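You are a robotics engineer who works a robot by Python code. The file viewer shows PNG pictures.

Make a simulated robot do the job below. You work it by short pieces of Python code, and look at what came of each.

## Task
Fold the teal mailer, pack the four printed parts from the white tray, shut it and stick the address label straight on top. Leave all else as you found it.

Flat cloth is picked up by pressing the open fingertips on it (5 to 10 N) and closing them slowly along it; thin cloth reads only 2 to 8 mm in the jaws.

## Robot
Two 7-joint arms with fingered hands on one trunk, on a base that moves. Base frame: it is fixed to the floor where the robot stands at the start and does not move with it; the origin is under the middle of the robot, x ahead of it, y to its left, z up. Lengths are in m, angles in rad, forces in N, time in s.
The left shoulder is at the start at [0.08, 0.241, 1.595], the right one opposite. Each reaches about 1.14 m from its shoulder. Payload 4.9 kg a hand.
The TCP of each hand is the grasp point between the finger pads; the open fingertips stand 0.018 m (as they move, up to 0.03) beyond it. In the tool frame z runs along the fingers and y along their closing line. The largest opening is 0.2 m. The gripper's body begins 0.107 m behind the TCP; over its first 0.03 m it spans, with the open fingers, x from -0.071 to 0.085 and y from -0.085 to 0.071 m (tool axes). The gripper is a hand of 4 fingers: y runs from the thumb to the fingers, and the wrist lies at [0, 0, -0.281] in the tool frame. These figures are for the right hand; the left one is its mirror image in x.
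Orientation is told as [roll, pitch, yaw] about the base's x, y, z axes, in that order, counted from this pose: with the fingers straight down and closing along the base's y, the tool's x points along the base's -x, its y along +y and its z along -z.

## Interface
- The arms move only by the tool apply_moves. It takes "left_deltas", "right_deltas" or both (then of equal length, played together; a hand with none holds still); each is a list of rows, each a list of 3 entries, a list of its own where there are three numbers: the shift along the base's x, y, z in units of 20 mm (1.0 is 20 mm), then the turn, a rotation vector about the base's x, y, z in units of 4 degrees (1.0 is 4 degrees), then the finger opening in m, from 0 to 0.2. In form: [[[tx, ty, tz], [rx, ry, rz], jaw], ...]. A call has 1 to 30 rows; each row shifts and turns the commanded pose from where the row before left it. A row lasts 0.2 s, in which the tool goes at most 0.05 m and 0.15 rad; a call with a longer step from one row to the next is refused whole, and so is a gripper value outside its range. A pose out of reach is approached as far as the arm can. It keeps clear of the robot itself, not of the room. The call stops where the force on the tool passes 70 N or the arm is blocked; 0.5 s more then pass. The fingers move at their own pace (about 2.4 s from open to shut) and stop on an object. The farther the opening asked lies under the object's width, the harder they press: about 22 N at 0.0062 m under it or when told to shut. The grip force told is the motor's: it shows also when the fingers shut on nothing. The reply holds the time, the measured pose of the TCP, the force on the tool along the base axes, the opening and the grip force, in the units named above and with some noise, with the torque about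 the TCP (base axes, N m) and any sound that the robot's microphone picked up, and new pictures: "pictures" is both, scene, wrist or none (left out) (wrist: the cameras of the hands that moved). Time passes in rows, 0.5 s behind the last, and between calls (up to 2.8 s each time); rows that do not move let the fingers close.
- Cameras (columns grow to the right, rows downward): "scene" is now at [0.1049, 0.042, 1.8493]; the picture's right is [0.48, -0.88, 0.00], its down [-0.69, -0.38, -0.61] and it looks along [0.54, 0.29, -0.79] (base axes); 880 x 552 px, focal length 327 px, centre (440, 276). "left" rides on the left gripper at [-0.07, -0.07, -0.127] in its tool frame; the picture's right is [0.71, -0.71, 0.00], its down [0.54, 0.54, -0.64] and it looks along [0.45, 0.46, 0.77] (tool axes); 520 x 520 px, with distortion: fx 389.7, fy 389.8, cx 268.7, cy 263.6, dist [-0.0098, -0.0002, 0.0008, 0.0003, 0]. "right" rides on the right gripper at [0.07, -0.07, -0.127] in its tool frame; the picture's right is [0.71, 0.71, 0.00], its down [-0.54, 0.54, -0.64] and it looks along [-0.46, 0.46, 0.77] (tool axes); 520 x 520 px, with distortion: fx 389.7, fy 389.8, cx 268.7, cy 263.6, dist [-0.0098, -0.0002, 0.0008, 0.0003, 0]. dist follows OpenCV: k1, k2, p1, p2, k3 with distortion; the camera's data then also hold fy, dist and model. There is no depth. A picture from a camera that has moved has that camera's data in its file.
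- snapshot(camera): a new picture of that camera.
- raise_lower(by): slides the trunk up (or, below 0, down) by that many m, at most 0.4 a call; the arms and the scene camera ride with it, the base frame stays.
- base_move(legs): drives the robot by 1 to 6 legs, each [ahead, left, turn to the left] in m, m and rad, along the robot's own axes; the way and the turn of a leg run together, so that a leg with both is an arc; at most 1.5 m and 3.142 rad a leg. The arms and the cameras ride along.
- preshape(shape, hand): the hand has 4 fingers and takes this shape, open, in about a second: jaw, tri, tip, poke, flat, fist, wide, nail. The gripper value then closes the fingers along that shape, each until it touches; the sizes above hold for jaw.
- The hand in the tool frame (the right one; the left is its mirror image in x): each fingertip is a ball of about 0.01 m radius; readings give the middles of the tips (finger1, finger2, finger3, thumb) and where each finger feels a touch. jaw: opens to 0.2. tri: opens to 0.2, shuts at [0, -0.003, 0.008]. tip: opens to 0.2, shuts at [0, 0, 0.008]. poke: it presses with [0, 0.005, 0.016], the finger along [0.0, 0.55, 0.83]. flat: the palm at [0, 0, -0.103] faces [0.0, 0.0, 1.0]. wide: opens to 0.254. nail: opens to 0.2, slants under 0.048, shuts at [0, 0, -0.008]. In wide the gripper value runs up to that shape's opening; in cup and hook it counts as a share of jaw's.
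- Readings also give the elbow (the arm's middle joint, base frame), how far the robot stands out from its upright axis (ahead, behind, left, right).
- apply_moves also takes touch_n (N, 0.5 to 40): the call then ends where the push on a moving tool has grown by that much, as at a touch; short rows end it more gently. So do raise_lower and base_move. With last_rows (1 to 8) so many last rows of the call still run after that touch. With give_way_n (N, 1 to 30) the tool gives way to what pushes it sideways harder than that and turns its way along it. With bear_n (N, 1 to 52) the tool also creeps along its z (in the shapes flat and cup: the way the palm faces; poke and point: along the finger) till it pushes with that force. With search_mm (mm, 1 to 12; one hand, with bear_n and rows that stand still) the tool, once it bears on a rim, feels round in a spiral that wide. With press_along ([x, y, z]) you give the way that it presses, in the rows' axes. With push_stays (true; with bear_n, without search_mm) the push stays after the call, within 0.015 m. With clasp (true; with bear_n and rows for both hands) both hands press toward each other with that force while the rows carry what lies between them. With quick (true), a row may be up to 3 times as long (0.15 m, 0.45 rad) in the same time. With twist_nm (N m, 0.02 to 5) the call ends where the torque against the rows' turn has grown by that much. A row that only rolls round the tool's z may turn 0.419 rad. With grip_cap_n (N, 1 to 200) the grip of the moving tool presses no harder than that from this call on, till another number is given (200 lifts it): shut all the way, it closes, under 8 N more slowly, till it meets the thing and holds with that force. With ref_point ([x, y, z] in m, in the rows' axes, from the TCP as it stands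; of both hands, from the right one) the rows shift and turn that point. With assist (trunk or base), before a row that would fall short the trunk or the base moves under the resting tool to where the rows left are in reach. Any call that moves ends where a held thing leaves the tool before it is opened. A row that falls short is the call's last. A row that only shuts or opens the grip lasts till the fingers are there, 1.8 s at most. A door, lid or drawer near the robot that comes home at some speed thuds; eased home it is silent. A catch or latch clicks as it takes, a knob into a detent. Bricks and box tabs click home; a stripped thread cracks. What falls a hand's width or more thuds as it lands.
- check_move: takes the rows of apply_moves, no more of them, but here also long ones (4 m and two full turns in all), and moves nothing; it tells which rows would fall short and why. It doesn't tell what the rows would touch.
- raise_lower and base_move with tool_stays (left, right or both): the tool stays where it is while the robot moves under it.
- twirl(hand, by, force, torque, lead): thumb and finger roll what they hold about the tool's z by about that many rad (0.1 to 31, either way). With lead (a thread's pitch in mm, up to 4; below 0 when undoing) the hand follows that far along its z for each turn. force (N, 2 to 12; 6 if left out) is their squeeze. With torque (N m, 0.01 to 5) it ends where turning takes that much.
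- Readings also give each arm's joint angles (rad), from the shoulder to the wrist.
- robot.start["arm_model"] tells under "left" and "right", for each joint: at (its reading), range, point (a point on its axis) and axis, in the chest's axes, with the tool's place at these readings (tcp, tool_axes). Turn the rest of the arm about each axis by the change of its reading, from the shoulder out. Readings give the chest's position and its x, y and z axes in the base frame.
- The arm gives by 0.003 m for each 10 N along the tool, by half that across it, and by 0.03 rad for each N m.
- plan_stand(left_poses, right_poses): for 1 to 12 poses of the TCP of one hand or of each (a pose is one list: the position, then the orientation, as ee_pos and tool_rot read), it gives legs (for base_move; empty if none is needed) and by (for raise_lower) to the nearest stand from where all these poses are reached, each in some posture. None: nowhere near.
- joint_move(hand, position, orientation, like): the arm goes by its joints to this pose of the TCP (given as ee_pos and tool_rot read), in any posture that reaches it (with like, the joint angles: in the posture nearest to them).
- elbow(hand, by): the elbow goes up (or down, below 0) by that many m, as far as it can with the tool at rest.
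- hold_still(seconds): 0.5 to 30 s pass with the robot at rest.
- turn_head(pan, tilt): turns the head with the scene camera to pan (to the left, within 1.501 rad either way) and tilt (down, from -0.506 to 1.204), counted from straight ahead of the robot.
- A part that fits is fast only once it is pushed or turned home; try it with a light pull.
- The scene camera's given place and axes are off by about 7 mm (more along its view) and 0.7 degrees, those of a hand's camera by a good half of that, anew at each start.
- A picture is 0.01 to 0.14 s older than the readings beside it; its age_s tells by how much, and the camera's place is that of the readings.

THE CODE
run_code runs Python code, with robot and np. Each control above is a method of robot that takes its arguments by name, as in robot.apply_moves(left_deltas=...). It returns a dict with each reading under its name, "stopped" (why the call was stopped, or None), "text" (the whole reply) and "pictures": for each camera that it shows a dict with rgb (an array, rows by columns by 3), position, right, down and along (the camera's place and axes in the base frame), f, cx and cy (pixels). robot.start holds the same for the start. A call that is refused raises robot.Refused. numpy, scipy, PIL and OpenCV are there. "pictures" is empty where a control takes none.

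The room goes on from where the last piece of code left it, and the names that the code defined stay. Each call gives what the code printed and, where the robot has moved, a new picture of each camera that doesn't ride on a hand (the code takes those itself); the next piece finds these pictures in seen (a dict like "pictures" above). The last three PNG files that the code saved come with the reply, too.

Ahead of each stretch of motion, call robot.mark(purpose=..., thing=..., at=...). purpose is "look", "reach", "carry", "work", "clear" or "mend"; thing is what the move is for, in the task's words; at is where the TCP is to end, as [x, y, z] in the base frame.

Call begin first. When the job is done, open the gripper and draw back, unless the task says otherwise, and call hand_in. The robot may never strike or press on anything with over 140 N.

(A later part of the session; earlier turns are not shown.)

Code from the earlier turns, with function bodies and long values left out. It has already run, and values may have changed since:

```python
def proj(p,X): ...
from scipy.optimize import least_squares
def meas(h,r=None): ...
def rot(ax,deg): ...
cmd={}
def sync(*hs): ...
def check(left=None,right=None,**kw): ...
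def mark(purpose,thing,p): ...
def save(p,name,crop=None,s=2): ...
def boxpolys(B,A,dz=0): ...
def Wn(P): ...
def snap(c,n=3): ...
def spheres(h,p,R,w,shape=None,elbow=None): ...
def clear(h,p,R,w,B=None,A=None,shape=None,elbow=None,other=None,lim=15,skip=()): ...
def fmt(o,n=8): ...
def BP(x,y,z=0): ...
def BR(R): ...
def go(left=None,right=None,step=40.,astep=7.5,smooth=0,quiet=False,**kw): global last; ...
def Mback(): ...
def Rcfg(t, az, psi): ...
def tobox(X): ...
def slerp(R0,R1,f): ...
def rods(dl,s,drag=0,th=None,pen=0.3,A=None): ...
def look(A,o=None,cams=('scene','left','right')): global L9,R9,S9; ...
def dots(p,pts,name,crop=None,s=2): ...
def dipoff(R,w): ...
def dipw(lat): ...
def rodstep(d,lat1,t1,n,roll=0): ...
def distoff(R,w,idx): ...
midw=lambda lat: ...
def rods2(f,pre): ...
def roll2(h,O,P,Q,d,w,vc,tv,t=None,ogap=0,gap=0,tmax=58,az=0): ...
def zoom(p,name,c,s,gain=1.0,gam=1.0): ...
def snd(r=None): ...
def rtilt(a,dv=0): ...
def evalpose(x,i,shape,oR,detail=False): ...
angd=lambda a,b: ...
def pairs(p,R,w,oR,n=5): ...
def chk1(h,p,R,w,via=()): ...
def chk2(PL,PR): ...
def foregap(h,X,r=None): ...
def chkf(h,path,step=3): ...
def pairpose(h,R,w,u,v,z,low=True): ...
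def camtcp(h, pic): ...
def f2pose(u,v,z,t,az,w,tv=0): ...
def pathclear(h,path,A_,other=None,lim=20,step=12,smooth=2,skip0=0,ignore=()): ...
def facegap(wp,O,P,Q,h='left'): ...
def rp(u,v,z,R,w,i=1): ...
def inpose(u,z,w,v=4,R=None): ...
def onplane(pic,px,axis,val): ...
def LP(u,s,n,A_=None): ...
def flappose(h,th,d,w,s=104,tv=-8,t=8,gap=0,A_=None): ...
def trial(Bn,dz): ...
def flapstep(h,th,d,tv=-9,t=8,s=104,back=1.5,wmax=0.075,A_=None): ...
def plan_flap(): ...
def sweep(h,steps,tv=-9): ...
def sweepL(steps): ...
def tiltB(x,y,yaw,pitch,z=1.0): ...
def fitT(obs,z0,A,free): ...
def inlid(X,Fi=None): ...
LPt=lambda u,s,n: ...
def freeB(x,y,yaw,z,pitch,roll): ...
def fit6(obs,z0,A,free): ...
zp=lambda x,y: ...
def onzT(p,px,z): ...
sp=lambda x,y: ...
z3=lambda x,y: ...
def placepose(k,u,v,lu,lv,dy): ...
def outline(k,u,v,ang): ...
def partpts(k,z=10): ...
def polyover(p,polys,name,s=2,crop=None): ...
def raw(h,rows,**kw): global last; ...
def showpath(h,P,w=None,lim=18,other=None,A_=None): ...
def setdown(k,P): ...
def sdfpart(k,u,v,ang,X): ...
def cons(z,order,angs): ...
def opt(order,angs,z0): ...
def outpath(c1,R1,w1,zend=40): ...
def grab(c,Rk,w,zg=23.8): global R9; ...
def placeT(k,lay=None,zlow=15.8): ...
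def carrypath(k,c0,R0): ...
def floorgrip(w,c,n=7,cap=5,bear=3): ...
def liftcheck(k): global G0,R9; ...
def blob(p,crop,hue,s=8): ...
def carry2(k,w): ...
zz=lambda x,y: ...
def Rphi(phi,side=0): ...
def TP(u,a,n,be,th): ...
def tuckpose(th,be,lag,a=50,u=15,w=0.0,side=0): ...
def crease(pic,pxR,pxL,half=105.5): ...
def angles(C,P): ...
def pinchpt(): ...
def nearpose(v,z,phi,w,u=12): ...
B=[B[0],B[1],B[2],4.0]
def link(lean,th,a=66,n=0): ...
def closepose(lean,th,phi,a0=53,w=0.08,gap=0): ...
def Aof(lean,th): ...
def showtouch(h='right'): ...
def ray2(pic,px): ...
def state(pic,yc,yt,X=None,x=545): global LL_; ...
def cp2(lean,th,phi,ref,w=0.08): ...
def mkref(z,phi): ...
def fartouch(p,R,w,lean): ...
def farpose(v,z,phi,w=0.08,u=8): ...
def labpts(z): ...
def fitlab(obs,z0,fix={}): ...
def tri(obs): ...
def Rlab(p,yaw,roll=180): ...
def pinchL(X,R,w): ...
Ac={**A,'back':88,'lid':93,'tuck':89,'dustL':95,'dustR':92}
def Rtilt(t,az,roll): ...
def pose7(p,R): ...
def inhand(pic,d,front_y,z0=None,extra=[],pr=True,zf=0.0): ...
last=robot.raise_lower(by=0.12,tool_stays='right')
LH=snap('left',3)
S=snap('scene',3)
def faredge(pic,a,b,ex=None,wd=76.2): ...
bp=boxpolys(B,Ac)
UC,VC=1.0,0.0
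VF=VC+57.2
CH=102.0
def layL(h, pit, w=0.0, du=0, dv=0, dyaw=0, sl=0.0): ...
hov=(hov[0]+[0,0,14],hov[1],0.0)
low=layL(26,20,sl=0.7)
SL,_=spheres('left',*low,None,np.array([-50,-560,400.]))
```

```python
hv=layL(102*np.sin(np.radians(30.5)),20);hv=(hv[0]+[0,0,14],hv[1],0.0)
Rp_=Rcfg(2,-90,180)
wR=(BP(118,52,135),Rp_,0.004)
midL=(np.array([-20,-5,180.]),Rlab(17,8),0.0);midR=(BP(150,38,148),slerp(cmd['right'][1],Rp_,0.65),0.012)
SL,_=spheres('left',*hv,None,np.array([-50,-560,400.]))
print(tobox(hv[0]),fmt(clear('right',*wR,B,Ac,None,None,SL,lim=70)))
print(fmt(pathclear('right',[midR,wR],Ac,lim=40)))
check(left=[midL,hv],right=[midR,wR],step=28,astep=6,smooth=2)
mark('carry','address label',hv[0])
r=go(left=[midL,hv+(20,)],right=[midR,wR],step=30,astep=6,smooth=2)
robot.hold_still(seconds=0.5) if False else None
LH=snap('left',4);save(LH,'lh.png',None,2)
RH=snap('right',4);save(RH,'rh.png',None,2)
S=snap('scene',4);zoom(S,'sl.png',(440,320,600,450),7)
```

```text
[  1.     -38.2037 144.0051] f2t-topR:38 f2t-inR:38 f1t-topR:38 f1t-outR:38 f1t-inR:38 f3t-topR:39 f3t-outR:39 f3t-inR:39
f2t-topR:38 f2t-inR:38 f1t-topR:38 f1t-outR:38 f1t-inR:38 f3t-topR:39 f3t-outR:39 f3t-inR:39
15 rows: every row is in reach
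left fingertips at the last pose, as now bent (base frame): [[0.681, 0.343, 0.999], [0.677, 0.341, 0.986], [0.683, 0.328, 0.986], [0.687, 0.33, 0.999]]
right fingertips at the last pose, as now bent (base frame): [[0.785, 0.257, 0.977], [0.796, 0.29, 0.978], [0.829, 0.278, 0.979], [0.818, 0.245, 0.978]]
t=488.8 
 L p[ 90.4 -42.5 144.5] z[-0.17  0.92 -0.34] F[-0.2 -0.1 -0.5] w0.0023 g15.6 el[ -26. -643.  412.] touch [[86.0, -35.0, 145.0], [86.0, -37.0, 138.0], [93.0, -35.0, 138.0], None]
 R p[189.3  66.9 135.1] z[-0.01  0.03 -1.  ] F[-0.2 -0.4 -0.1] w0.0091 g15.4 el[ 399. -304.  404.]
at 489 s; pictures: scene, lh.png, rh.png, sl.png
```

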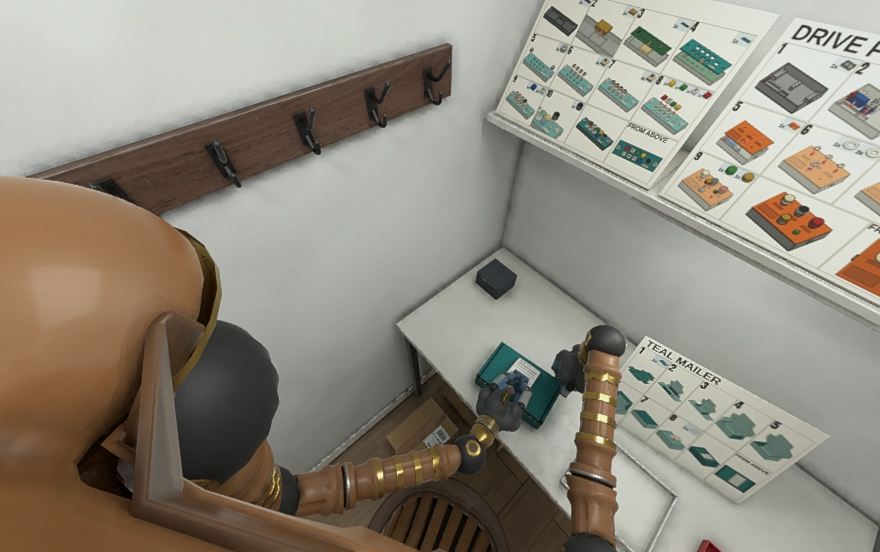

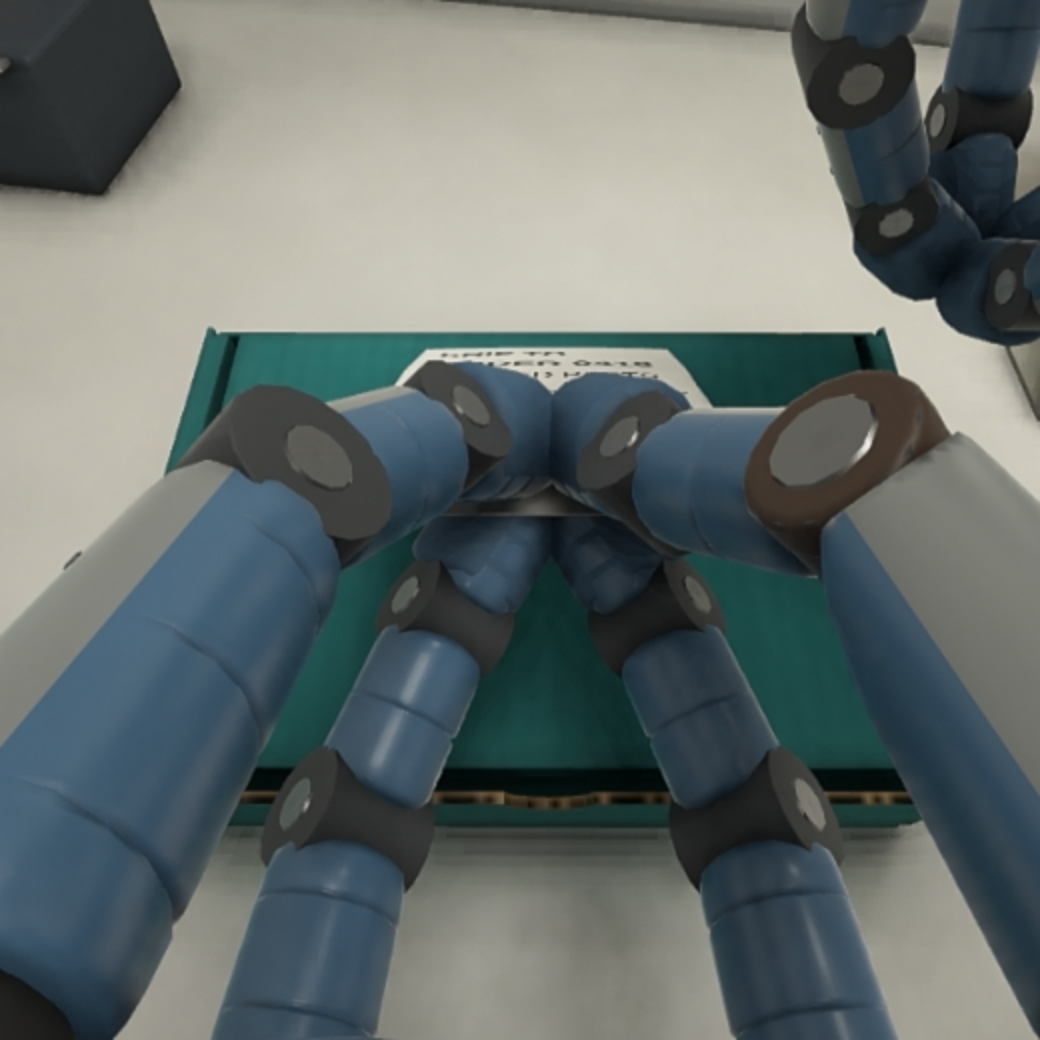

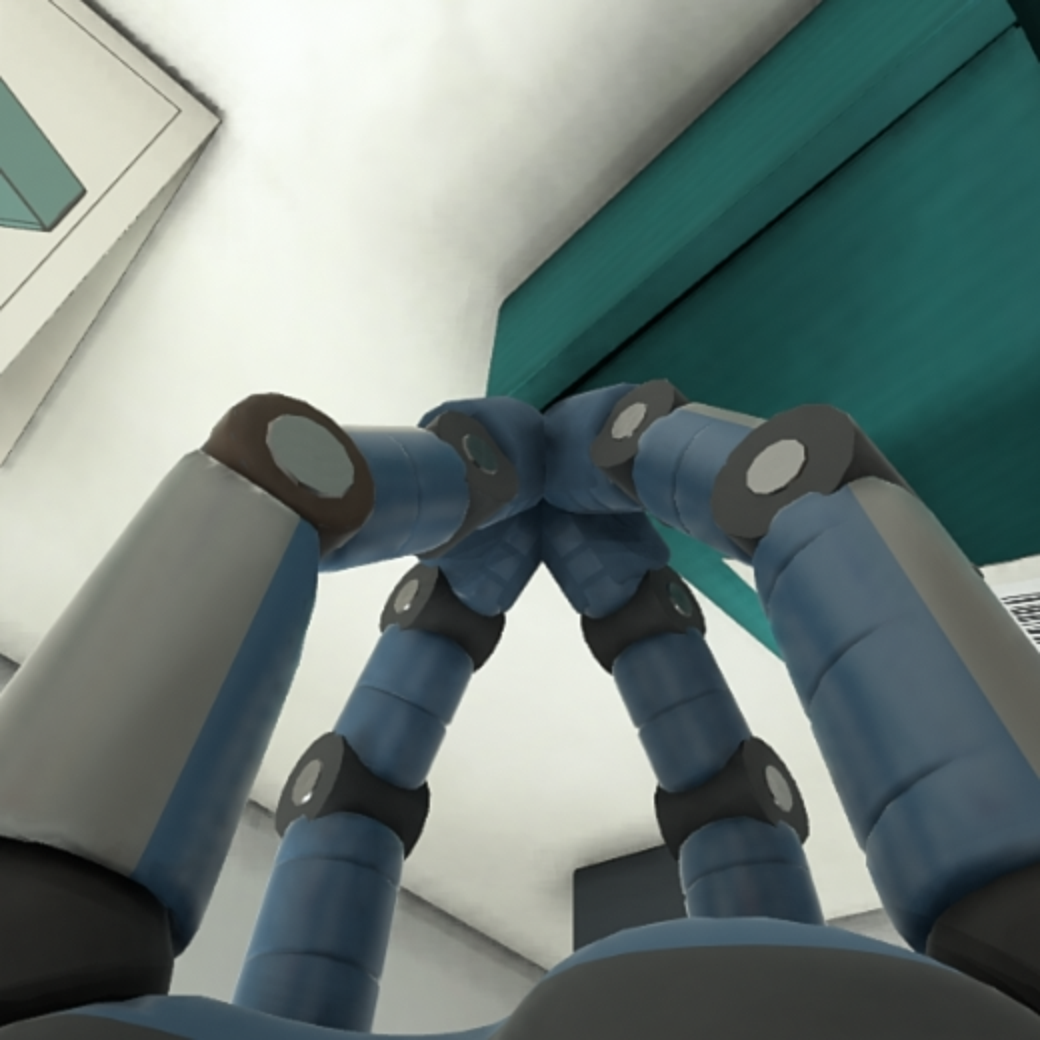

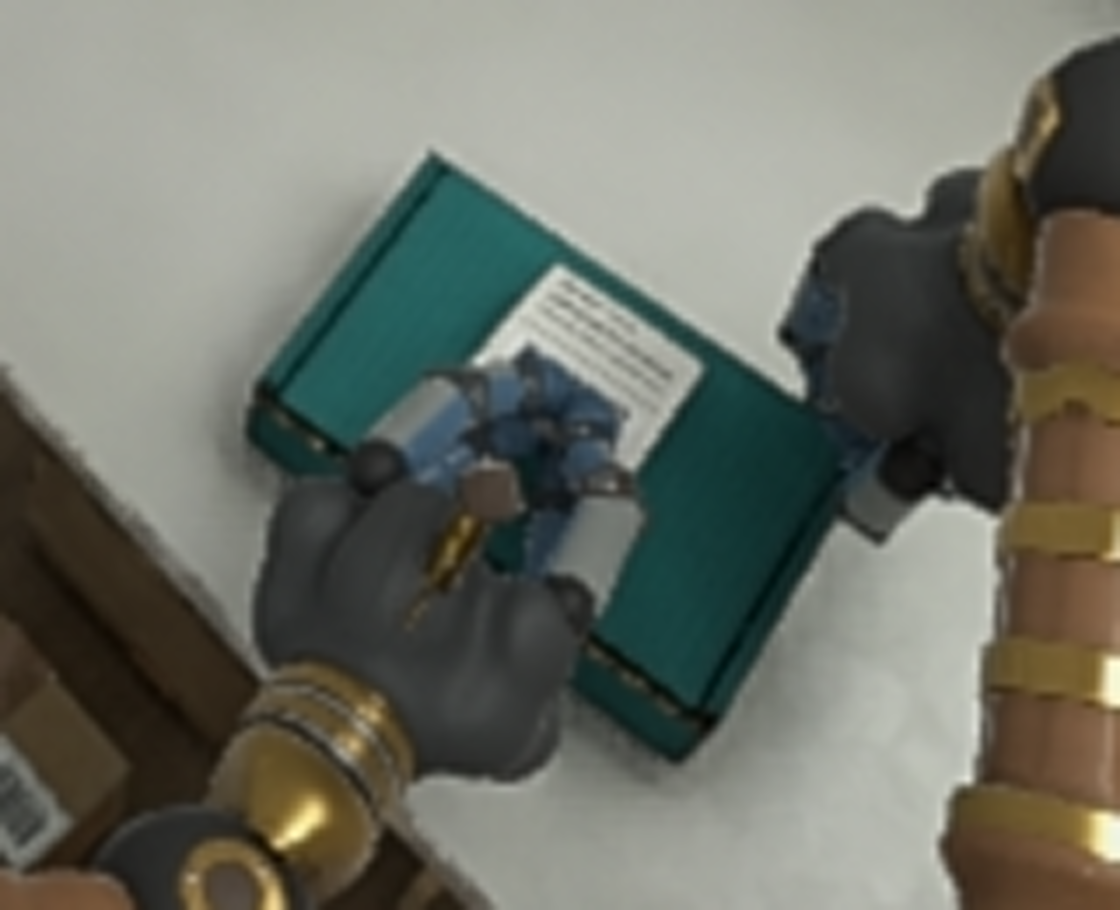

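```python
zf=faredge(LH,(426,349),(667,350));print('far mid box',tobox(zf[:3]).round(1),'yaw rel',round(zf[3]-B[2],2))
for k,px,z in (('BL',(240,335),75.5),('BR',(855,337),75.5),('front l',(260,768),71.5),('front m',(550,768),71.5),('front r',(885,769),71.5),('oBL',(210,327),76.5),('oBR',(883,327),76.5),('wall l',(255,799),74),('wall r',(890,798),74)):
    print(k,tobox(onzT(LH,np.array(px)/2,z)).round(1))
org=np.array([440,320.])
for k,px in (('BL',(556,263)),('BR',(705,367))):
    print(k,tobox(onzT(S,org+np.array(px)/7,zf[2])).round(1))
for k,px,z in (('lidBL',(447,170),76),('lidFR',(697,708),72),('lidFL',(278,393),72)): print(k,tobox(onzT(S,org+np.array(px)/7,z)).round(1))
p,R=meas('left');print('pinch',tobox(p+R@[0,0,8]).round(1),'cmd',tobox(cmd['left'][0]+cmd['left'][1]@[0,0,8]).round(1))
```

```text
far mid [76.2 49.4 87.6] yaw 9.2 roll -0.8 chord 101.2 pitch -32.3 [-0.  0. -0.  0.  0.]
far mid box [ 3.5 53.9 87.6] yaw rel -1.13
BL [-101.4   72.2   75.5]
BR [108.7  71.2  75.5]
front l [-68.8 -72.4  71.5]
front m [  4.4 -72.1  71.5]
front r [ 88.5 -72.2  71.5]
oBL [-112.    75.    76.5]
oBR [118.7  74.9  76.5]
wall l [-67.7 -80.5  74. ]
wall r [ 87.1 -79.7  74. ]
BL [-38.1  54.6  87.6]
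BR [39.6 53.5 87.6]
lidBL [-104.    68.8   76. ]
lidFR [107.5 -72.3  72. ]
lidFL [-105.6  -71.2   72. ]
pinch [  1.  -31.6 141.8] cmd [  1.  -30.7 141.3]
at 489 s; pictures: none, as the robot has not moved
```

```python
def pin_(v,z,pit,w=0.0,st=6): R=Rlab(pit,B[2]);return (BP(1.0,v,z)-R@[0,0,8],R,w,st)
w1,w2,w3=pin_(-28.2,129,20),pin_(-34.2,119.3,23.5),pin_(-38.7,108.3,27)
print(fmt(clear('left',*w3[:3],B,Ac,lim=15)))
SL,_=spheres('left',*w3[:3],None,np.array([-26,-643,412.]))
for psi in (180,160):
    print(psi,fmt(clear('right',BP(1,46,94),Rcfg(2,-90,psi),0.009,B,Ac,None,None,SL,lim=60,skip=[k for k in bp])),'|',fmt(clear('right',BP(1,48,94),Rcfg(6,90,psi),0.009,B,Ac,None,None,SL,lim=60,skip=[k for k in bp])))
mark('carry','address label',w3[0])
r=go(left=[w1,w2,w3],right=[(BP(104,52,132),Rp_,0.009),(BP(90,52,129),Rp_,0.009),(BP(76,52,126),Rp_,0.009)],smooth=0)
print(r.get('heard'))
LH=snap('left',4);save(LH,'lh.png',None,2)
RH=snap('right',4);save(RH,'rh.png',None,2)
S=snap('scene',4);zoom(S,'sl.png',(440,320,600,450),7)
```

```text
f3m-front:10 f2m-front:10 f3m-lid:10 f2m-lid:10 f3m-tuck:10 f2m-tuck:10 f3d-lid:12 f2d-lid:12
180 f1p-hand:11 f1m-hand:11 f1d-hand:33 cam-hand:45 f1t-hand:46 palm-hand:52 | f1m-hand:20 f1p-hand:21 f1d-hand:35 f1t-hand:46
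160 f1p-hand:12 f1m-hand:14 cam-hand:27 f1d-hand:35 palm-hand:44 f1t-hand:46 f4m-hand:51 f4p-hand:51 | f1p-hand:22 f1m-hand:23 f1d-hand:36 f1t-hand:47 cam-hand:47 f4m-hand:55 f4d-hand:56 f4p-hand:59
t=490.7 
 L p[ 90.9 -50.5 111.7] z[-0.15  0.88 -0.45] F[-0.6 -0.8 -0.8] w0.0021 g15.7 el[ -26. -644.  407.] touch [[86.0, -43.0, 111.0], [87.0, -46.0, 105.0], [94.0, -44.0, 104.0], None]
 R p[148.   57.6 127.5] z[-0.01  0.03 -1.  ] F[-0.4  0.5 -0.4] w0.0083 g0.0 el[ 379. -298.  413.] 
None
at 491 s; pictures: scene, lh.png, rh.png, sl.png
```

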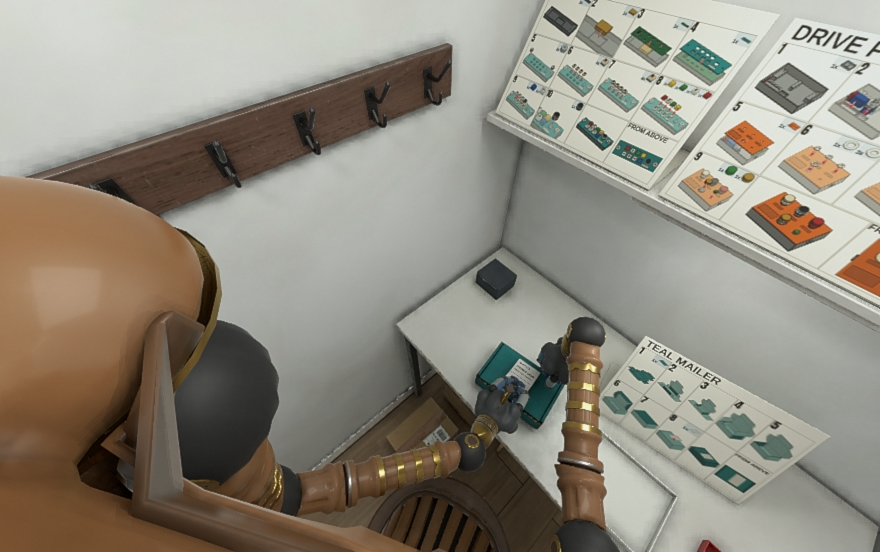

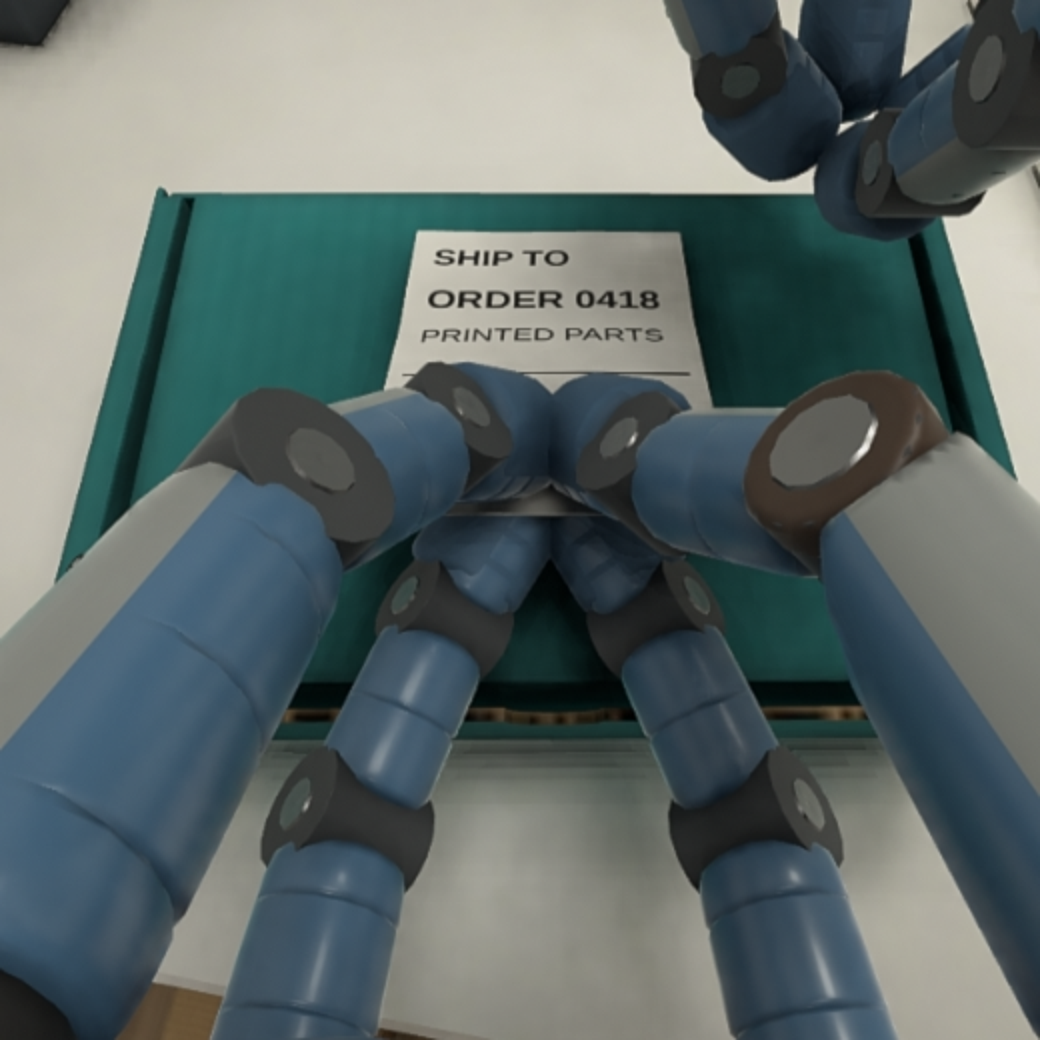

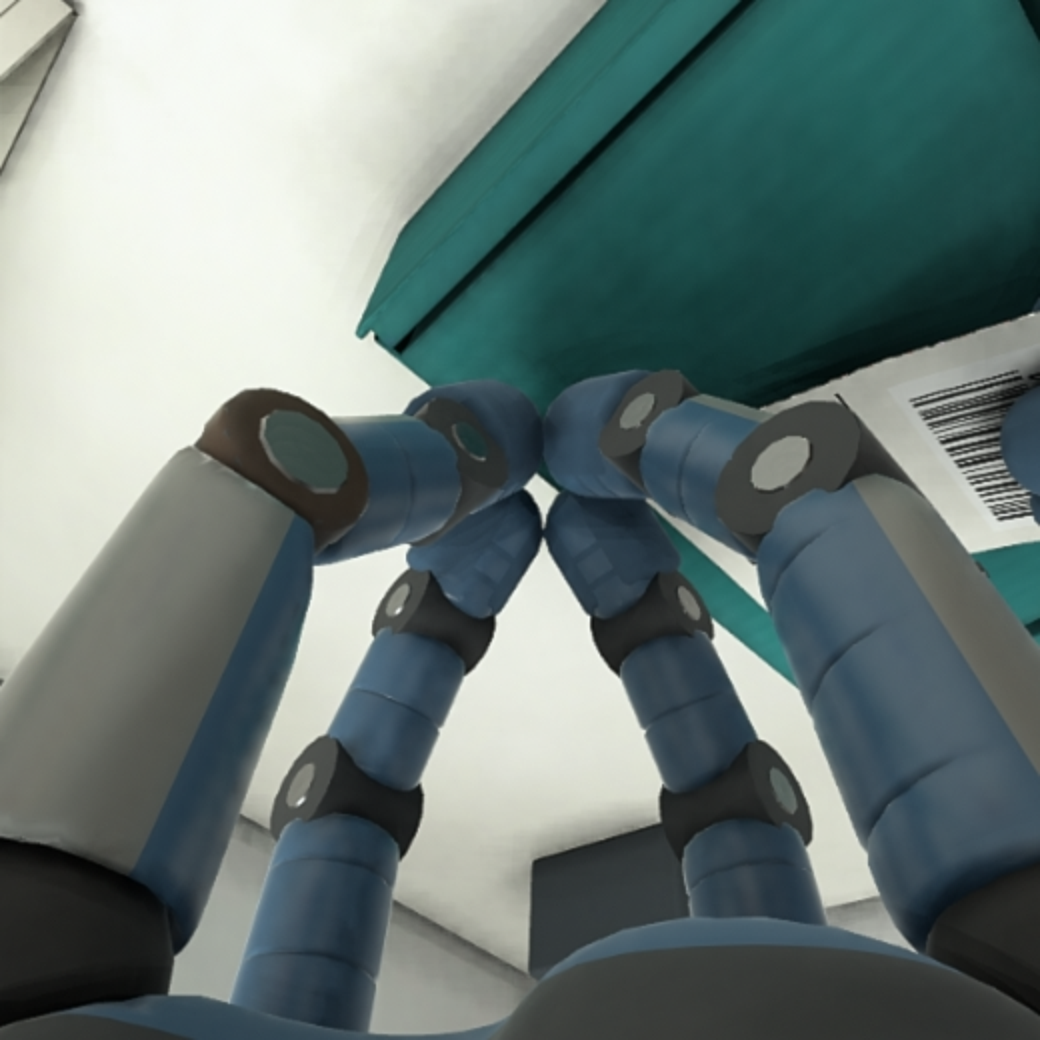

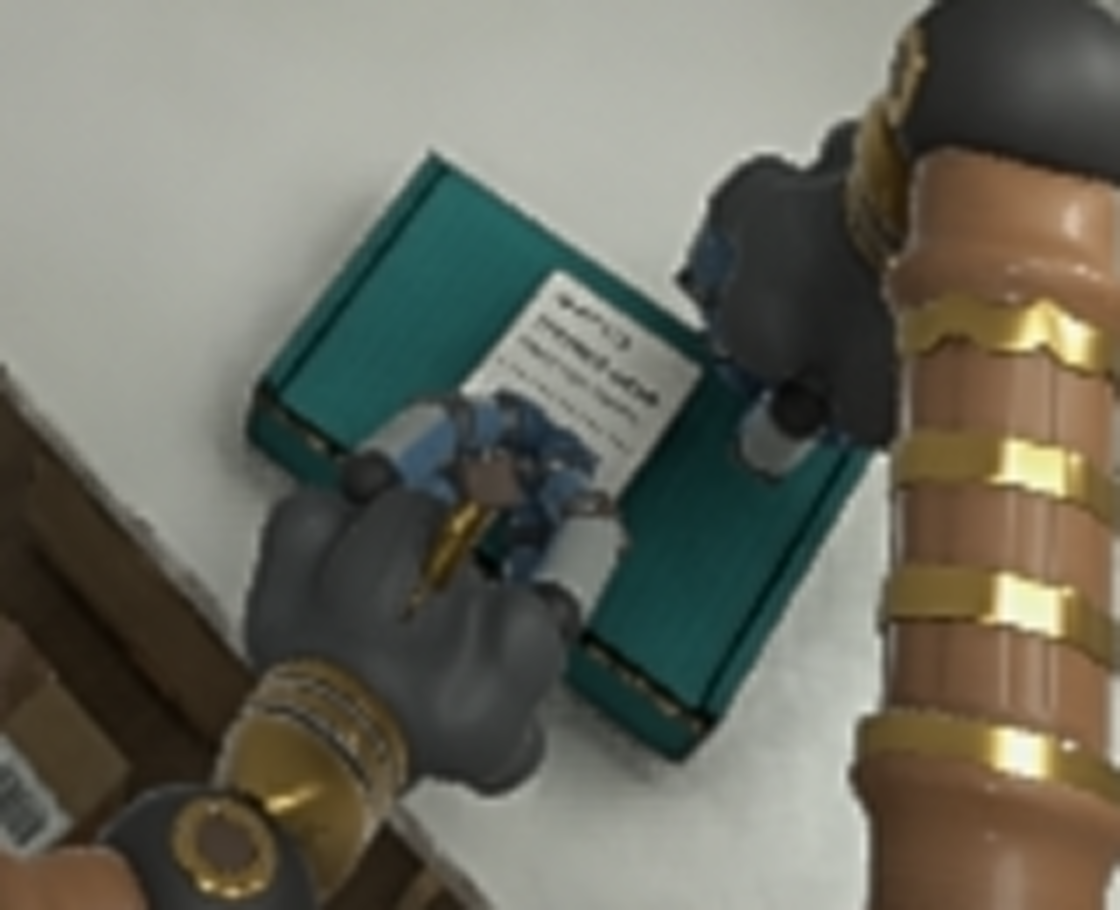

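```python
for k,px,z in (('labBL',(417,231),75.5),('labBR',(681,232),75.5),('lidBL',(195,197),75.5),('back m',(550,194),75.5),('back r',(810,196),75.5),('lidL',(133,492),73),('lidR',(950,385),74),('lidL2',(160,350),74),('front l',(320,683),71.5),('front m',(550,682),71.5),('front r',(830,682),71.5)):
    print(k,tobox(onzT(LH,np.array(px)/2,z)).round(1))
p,R=meas('left');SL,_=spheres('left',p,R,0.0,None,np.array([-26,-643,412.]))
for t,az,v in ((0,0,49),(0,0,51),(2,90,49),(3,90,50)):
    R=Rcfg(t,az,180);q=(BP(1,v,92),R,0.009)
    print(t,v,fmt(clear('right',*q,B,Ac,None,None,SL,lim=40,skip=[k for k in bp])))
    check(right=[(BP(25,v+2,120),R,0.009),(BP(1,v,106),R,0.009),q],step=15)
```

```text
labBL [-35.8  58.9  75.5]
labBR [40.7 58.5 75.5]
lidBL [-102.7   72.5   75.5]
back m [ 2.8 73.4 75.5]
back r [80.2 72.8 75.5]
lidL [-102.1  -24.    73. ]
lidR [108.4   7.   74. ]
lidL2 [-103.1   18.3   74. ]
front l [-50.4 -71.6  71.5]
front m [  1.8 -71.4  71.5]
front r [ 65.3 -71.5  71.5]
0 49 f1p-hand:15 f1m-hand:16 f1d-hand:38
7 rows: every row is in reach
right fingertips at the last pose, as now bent (base frame): [[0.74, 0.365, 0.935], [0.746, 0.384, 0.935], [0.765, 0.377, 0.935], [0.758, 0.358, 0.935]]
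0 51 f1p-hand:17 f1m-hand:18 f1d-hand:40
7 rows: every row is in reach
right fingertips at the last pose, as now bent (base frame): [[0.742, 0.366, 0.935], [0.748, 0.385, 0.935], [0.767, 0.378, 0.935], [0.76, 0.36, 0.935]]
2 49 f1p-hand:17 f1m-hand:18 f1d-hand:38
7 rows: every row is in reach
right fingertips at the last pose, as now bent (base frame): [[0.739, 0.365, 0.936], [0.746, 0.383, 0.935], [0.765, 0.377, 0.935], [0.758, 0.358, 0.935]]
3 50 f1p-hand:19 f1m-hand:20 f1d-hand:38
7 rows: every row is in reach
right fingertips at the last pose, as now bent (base frame): [[0.74, 0.365, 0.936], [0.747, 0.384, 0.935], [0.766, 0.377, 0.934], [0.759, 0.359, 0.935]]
at 491 s; pictures: scene
```

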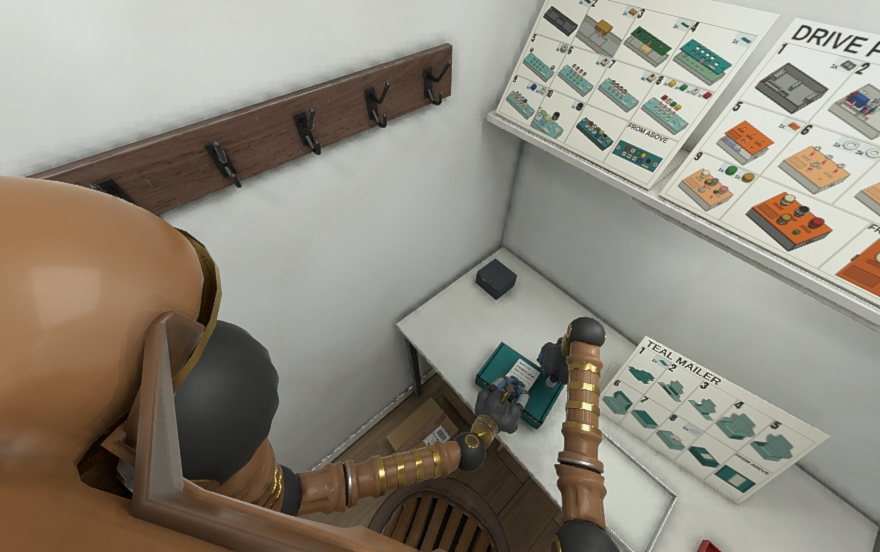

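```python
Rv=Rcfg(0,0,180)
mark('work','address label',BP(1,49,93))
r=go(right=[(BP(28,51,120),Rv,0.009,25),(BP(3,49.5,112),Rv,0.009,16),(BP(1,49,103),Rv,0.009,9)],smooth=1,quiet=True)
print(r['stopped'])
if not r['stopped']:
    r=go(right=[(BP(1,49,84),Rv,0.009,2.5)],touch_n=6)
    print(r.get('heard'));showtouch('right')
LH=snap('left',3);save(LH,'lh.png',None,2)
RH=snap('right',3);save(RH,'rh.png',None,2)
```

```text
None
t=494.1 stopped in row 6 (right hand): the force on the tool changed by as much as 
 L p[ 90.6 -50.2 111.6] z[-0.15  0.88 -0.45] F[0.4 1.3 0.4] w0.0018 g22.2 el[ -25. -642.  408.] touch [[86.0, -42.0, 111.0], [86.0, -45.0, 105.0], [94.0, -44.0, 105.0], None]
 R p[72.7 41.9 95.5] z[-0. -0. -1.] F[ 0.6 -0.4  1.1] w0.0091 g0.1 el[ 331. -280.  429.] touch [None, None, None, [86.0, 51.0, 76.0]]
None
tips [[-1.7, 32.0, 87.0], [-14.9, 46.6, 88.0], [-0.7, 61.5, 87.0], [12.7, 47.0, 87.6]] touch [None, None, None, [13.1, 53.8, 76.3]]
at 494 s; pictures: scene, lh.png, rh.png
```

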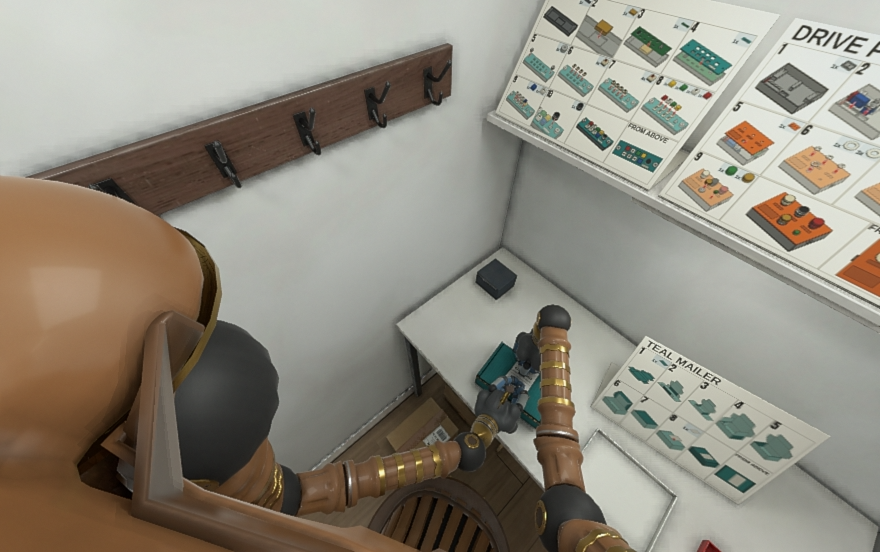

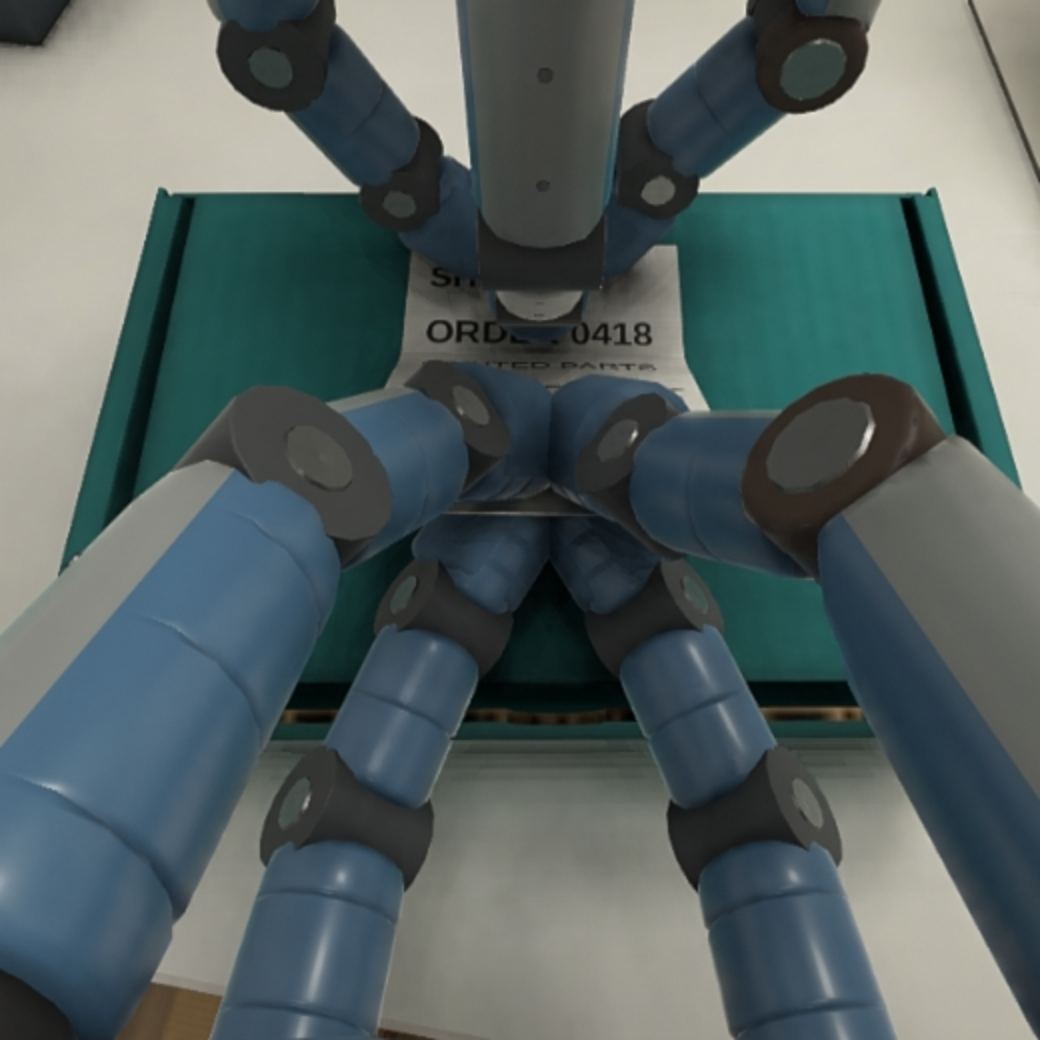

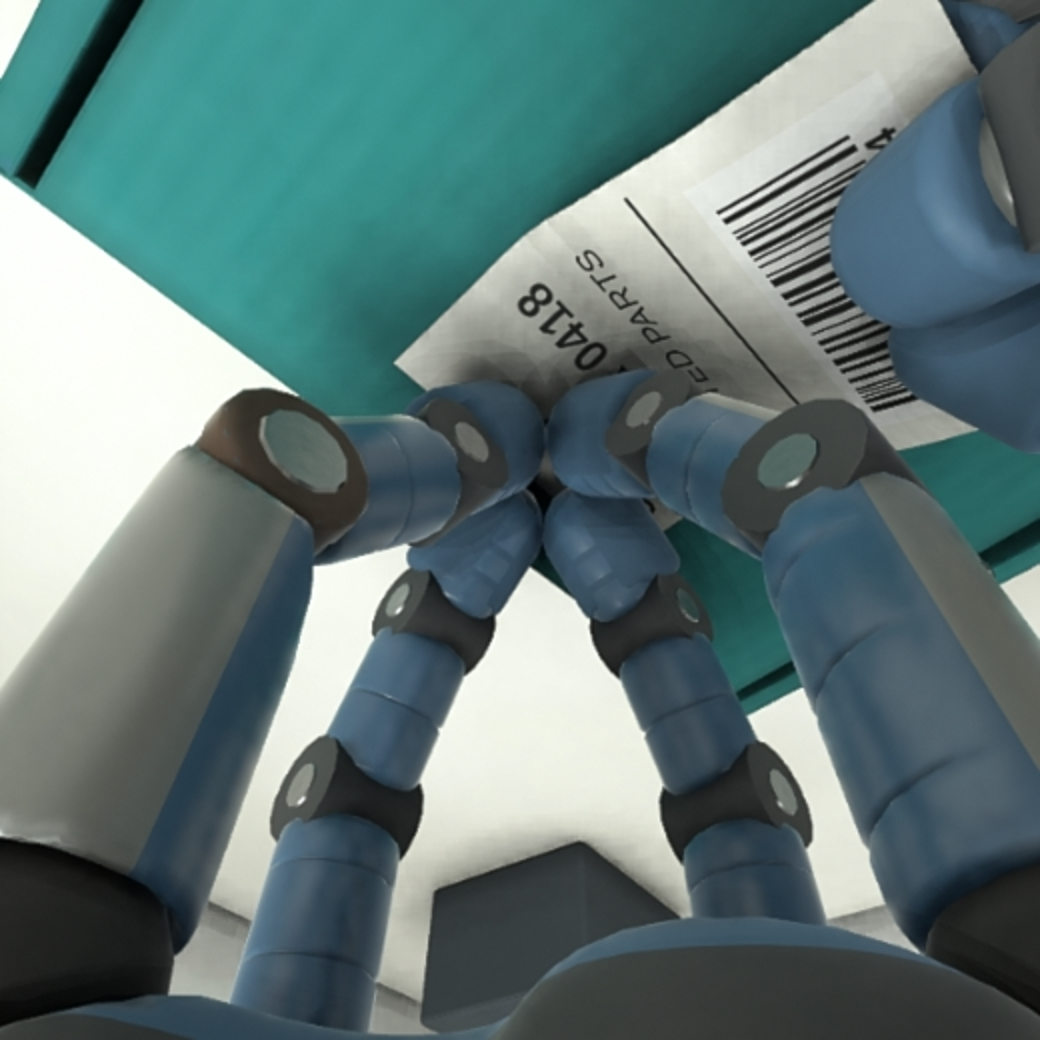

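```python
for k,px,z in (('labBL',(411,247),75.3),('labBR',(677,246),75.3),('kinkL',(401,352),74.5),('kinkR',(685,357),74.5),('lidBL',(196,197),75.5),('lidBR',(901,198),75.5),('front m',(550,682),71.5)):
    print(k,tobox(onzT(LH,np.array(px)/2,z)).round(1))
for k,px,z in (('labBR',(394,363),75.3),('kinkR',(518,241),74.5),('lidBR',(36,190),75.5),('lidR',(128,0),74.5),('lidB',(300,393),75.5)):
    print('R',k,tobox(onzT(RH,np.array(px)/2,z)).round(1))
zoom(LH,'lz.png',(180,100,370,215),6,gain=1.3)
```

```text
labBL [-37.5  53.2  75.3]
labBR [38.9 53.5 75.3]
kinkL [-37.9  17.3  74.5]
kinkR [38.3 15.6 74.5]
lidBL [-102.7   72.7   75.5]
lidBR [106.9  72.1  75.5]
front m [  1.4 -71.2  71.5]
R labBR [38.7 51.6 75.3]
R kinkR [37.9 15.4 74.5]
R lidBR [106.1  69.7  75.5]
R lidR [108.   31.4  74.5]
R lidB [48.5 71.2 75.5]
at 494 s; pictures: lz.png
```

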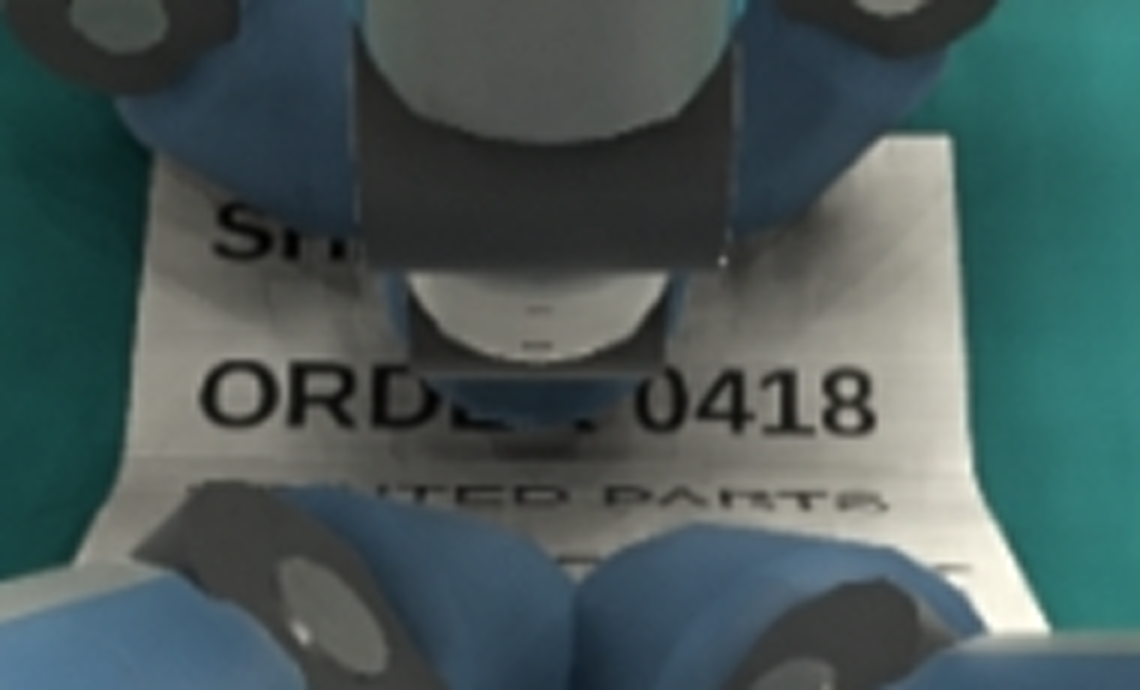

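```python
sync('right');cmd['right'][2]=0.009
pL,RL=cmd['left'][0].copy(),cmd['left'][1]
b1=(pL-RL[:,2]*14+[0,0,-4],RL,0.016,7);b2=(pL-RL[:,2]*38+BR(np.eye(3))@[-4,0,-7],RL,0.025,14);b3=(BP(-70,-92,135),Rlab(29,B[2]-14),0.04,30);b4=(BP(-165,-85,160),Rlab(32,B[2]-35),0.05,30)
SR,_=spheres('right',*meas('right'),0.009)
print(fmt(pathclear('left',[(None,None,0.014),b1,b2,b3,b4],Ac,other=SR,lim=20,smooth=1)))
check(left=[b1,b2,b3,b4])
mark('work','address label',meas('right')[0])
r=raw('right',[((0,0,0),0.009)]*4,bear_n=10,push_stays=True)
showtouch('right')
```

```text
f3m-front:6 f2m-front:6 f2m-tuck:6 f3m-tuck:6 f3m-lid:6 f2m-lid:6 f3d-lid:8 f2d-lid:8
11 rows: every row is in reach
left fingertips at the last pose, as now bent (base frame): [[0.571, 0.466, 1.013], [0.564, 0.467, 1.001], [0.561, 0.453, 1.001], [0.569, 0.452, 1.013]]
stopped: None {}
t=495.3 
 L p[ 90.8 -50.6 111.7] z[-0.15  0.88 -0.45] F[ 0.2  1.1 -0.7] w0.0018 g15.6 el[ -26. -644.  410.] touch [[86.0, -43.0, 111.0], [86.0, -46.0, 104.0], [94.0, -44.0, 105.0], None]
 R p[72.5 41.8 95.2] z[-0. -0. -1.] F[ 0.8 -1.   9.3] w0.0085 g0.1 el[ 331. -282.  430.] touch [None, [61.0, 45.0, 77.0], [70.0, 53.0, 76.0], [86.0, 49.0, 76.0]]
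tips [[-1.0, 33.2, 87.2], [-15.2, 46.6, 87.7], [-1.0, 61.5, 86.8], [12.4, 47.0, 87.3]] touch [None, [-12.6, 52.8, 76.5], [-1.5, 58.6, 76.1], [12.9, 52.2, 75.9]]
at 495 s; pictures: scene
```

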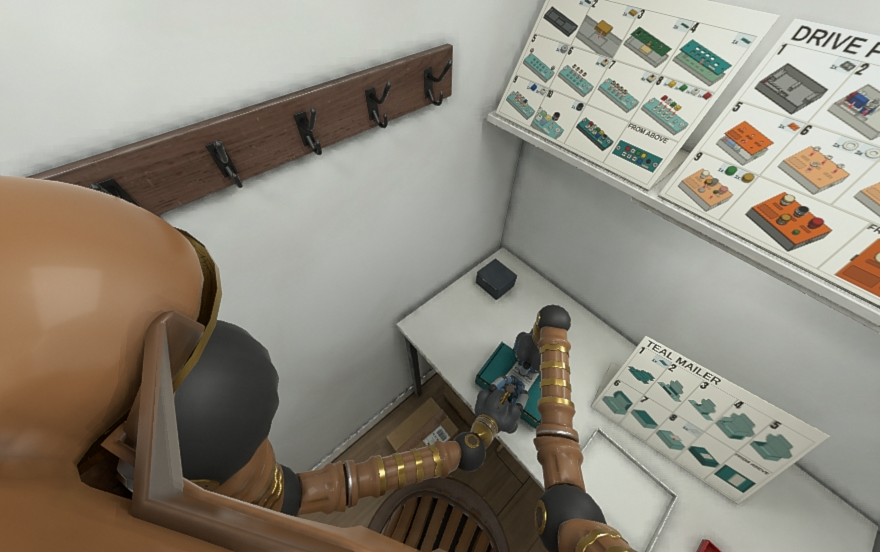

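```python
mark('clear','address label',b4[0])
r=go(left=[(None,None,0.014),(None,),b1,b2],touch_n=5)
print(r.get('heard'))
LH=snap('left',3);save(LH,'lh.png',None,2)
RH=snap('right',3);save(RH,'rh.png',None,2)
```

```text
t=499.1 
 L p[ 94.2 -84.2 123.2] z[-0.15  0.88 -0.45] F[-0.1 -0.7  0. ] w0.0253 g0.0 el[ -37. -668.  419.] 
 R p[71.2 42.9 95.4] z[-0. -0. -1.] F[ 0.7 -2.4 11.1] w0.0099 g0.0 el[ 335. -282.  428.] touch [None, [57.0, 46.0, 77.0], [71.0, 55.0, 76.0], [86.0, 50.0, 77.0]]
None
at 499 s; pictures: scene, lh.png, rh.png
```

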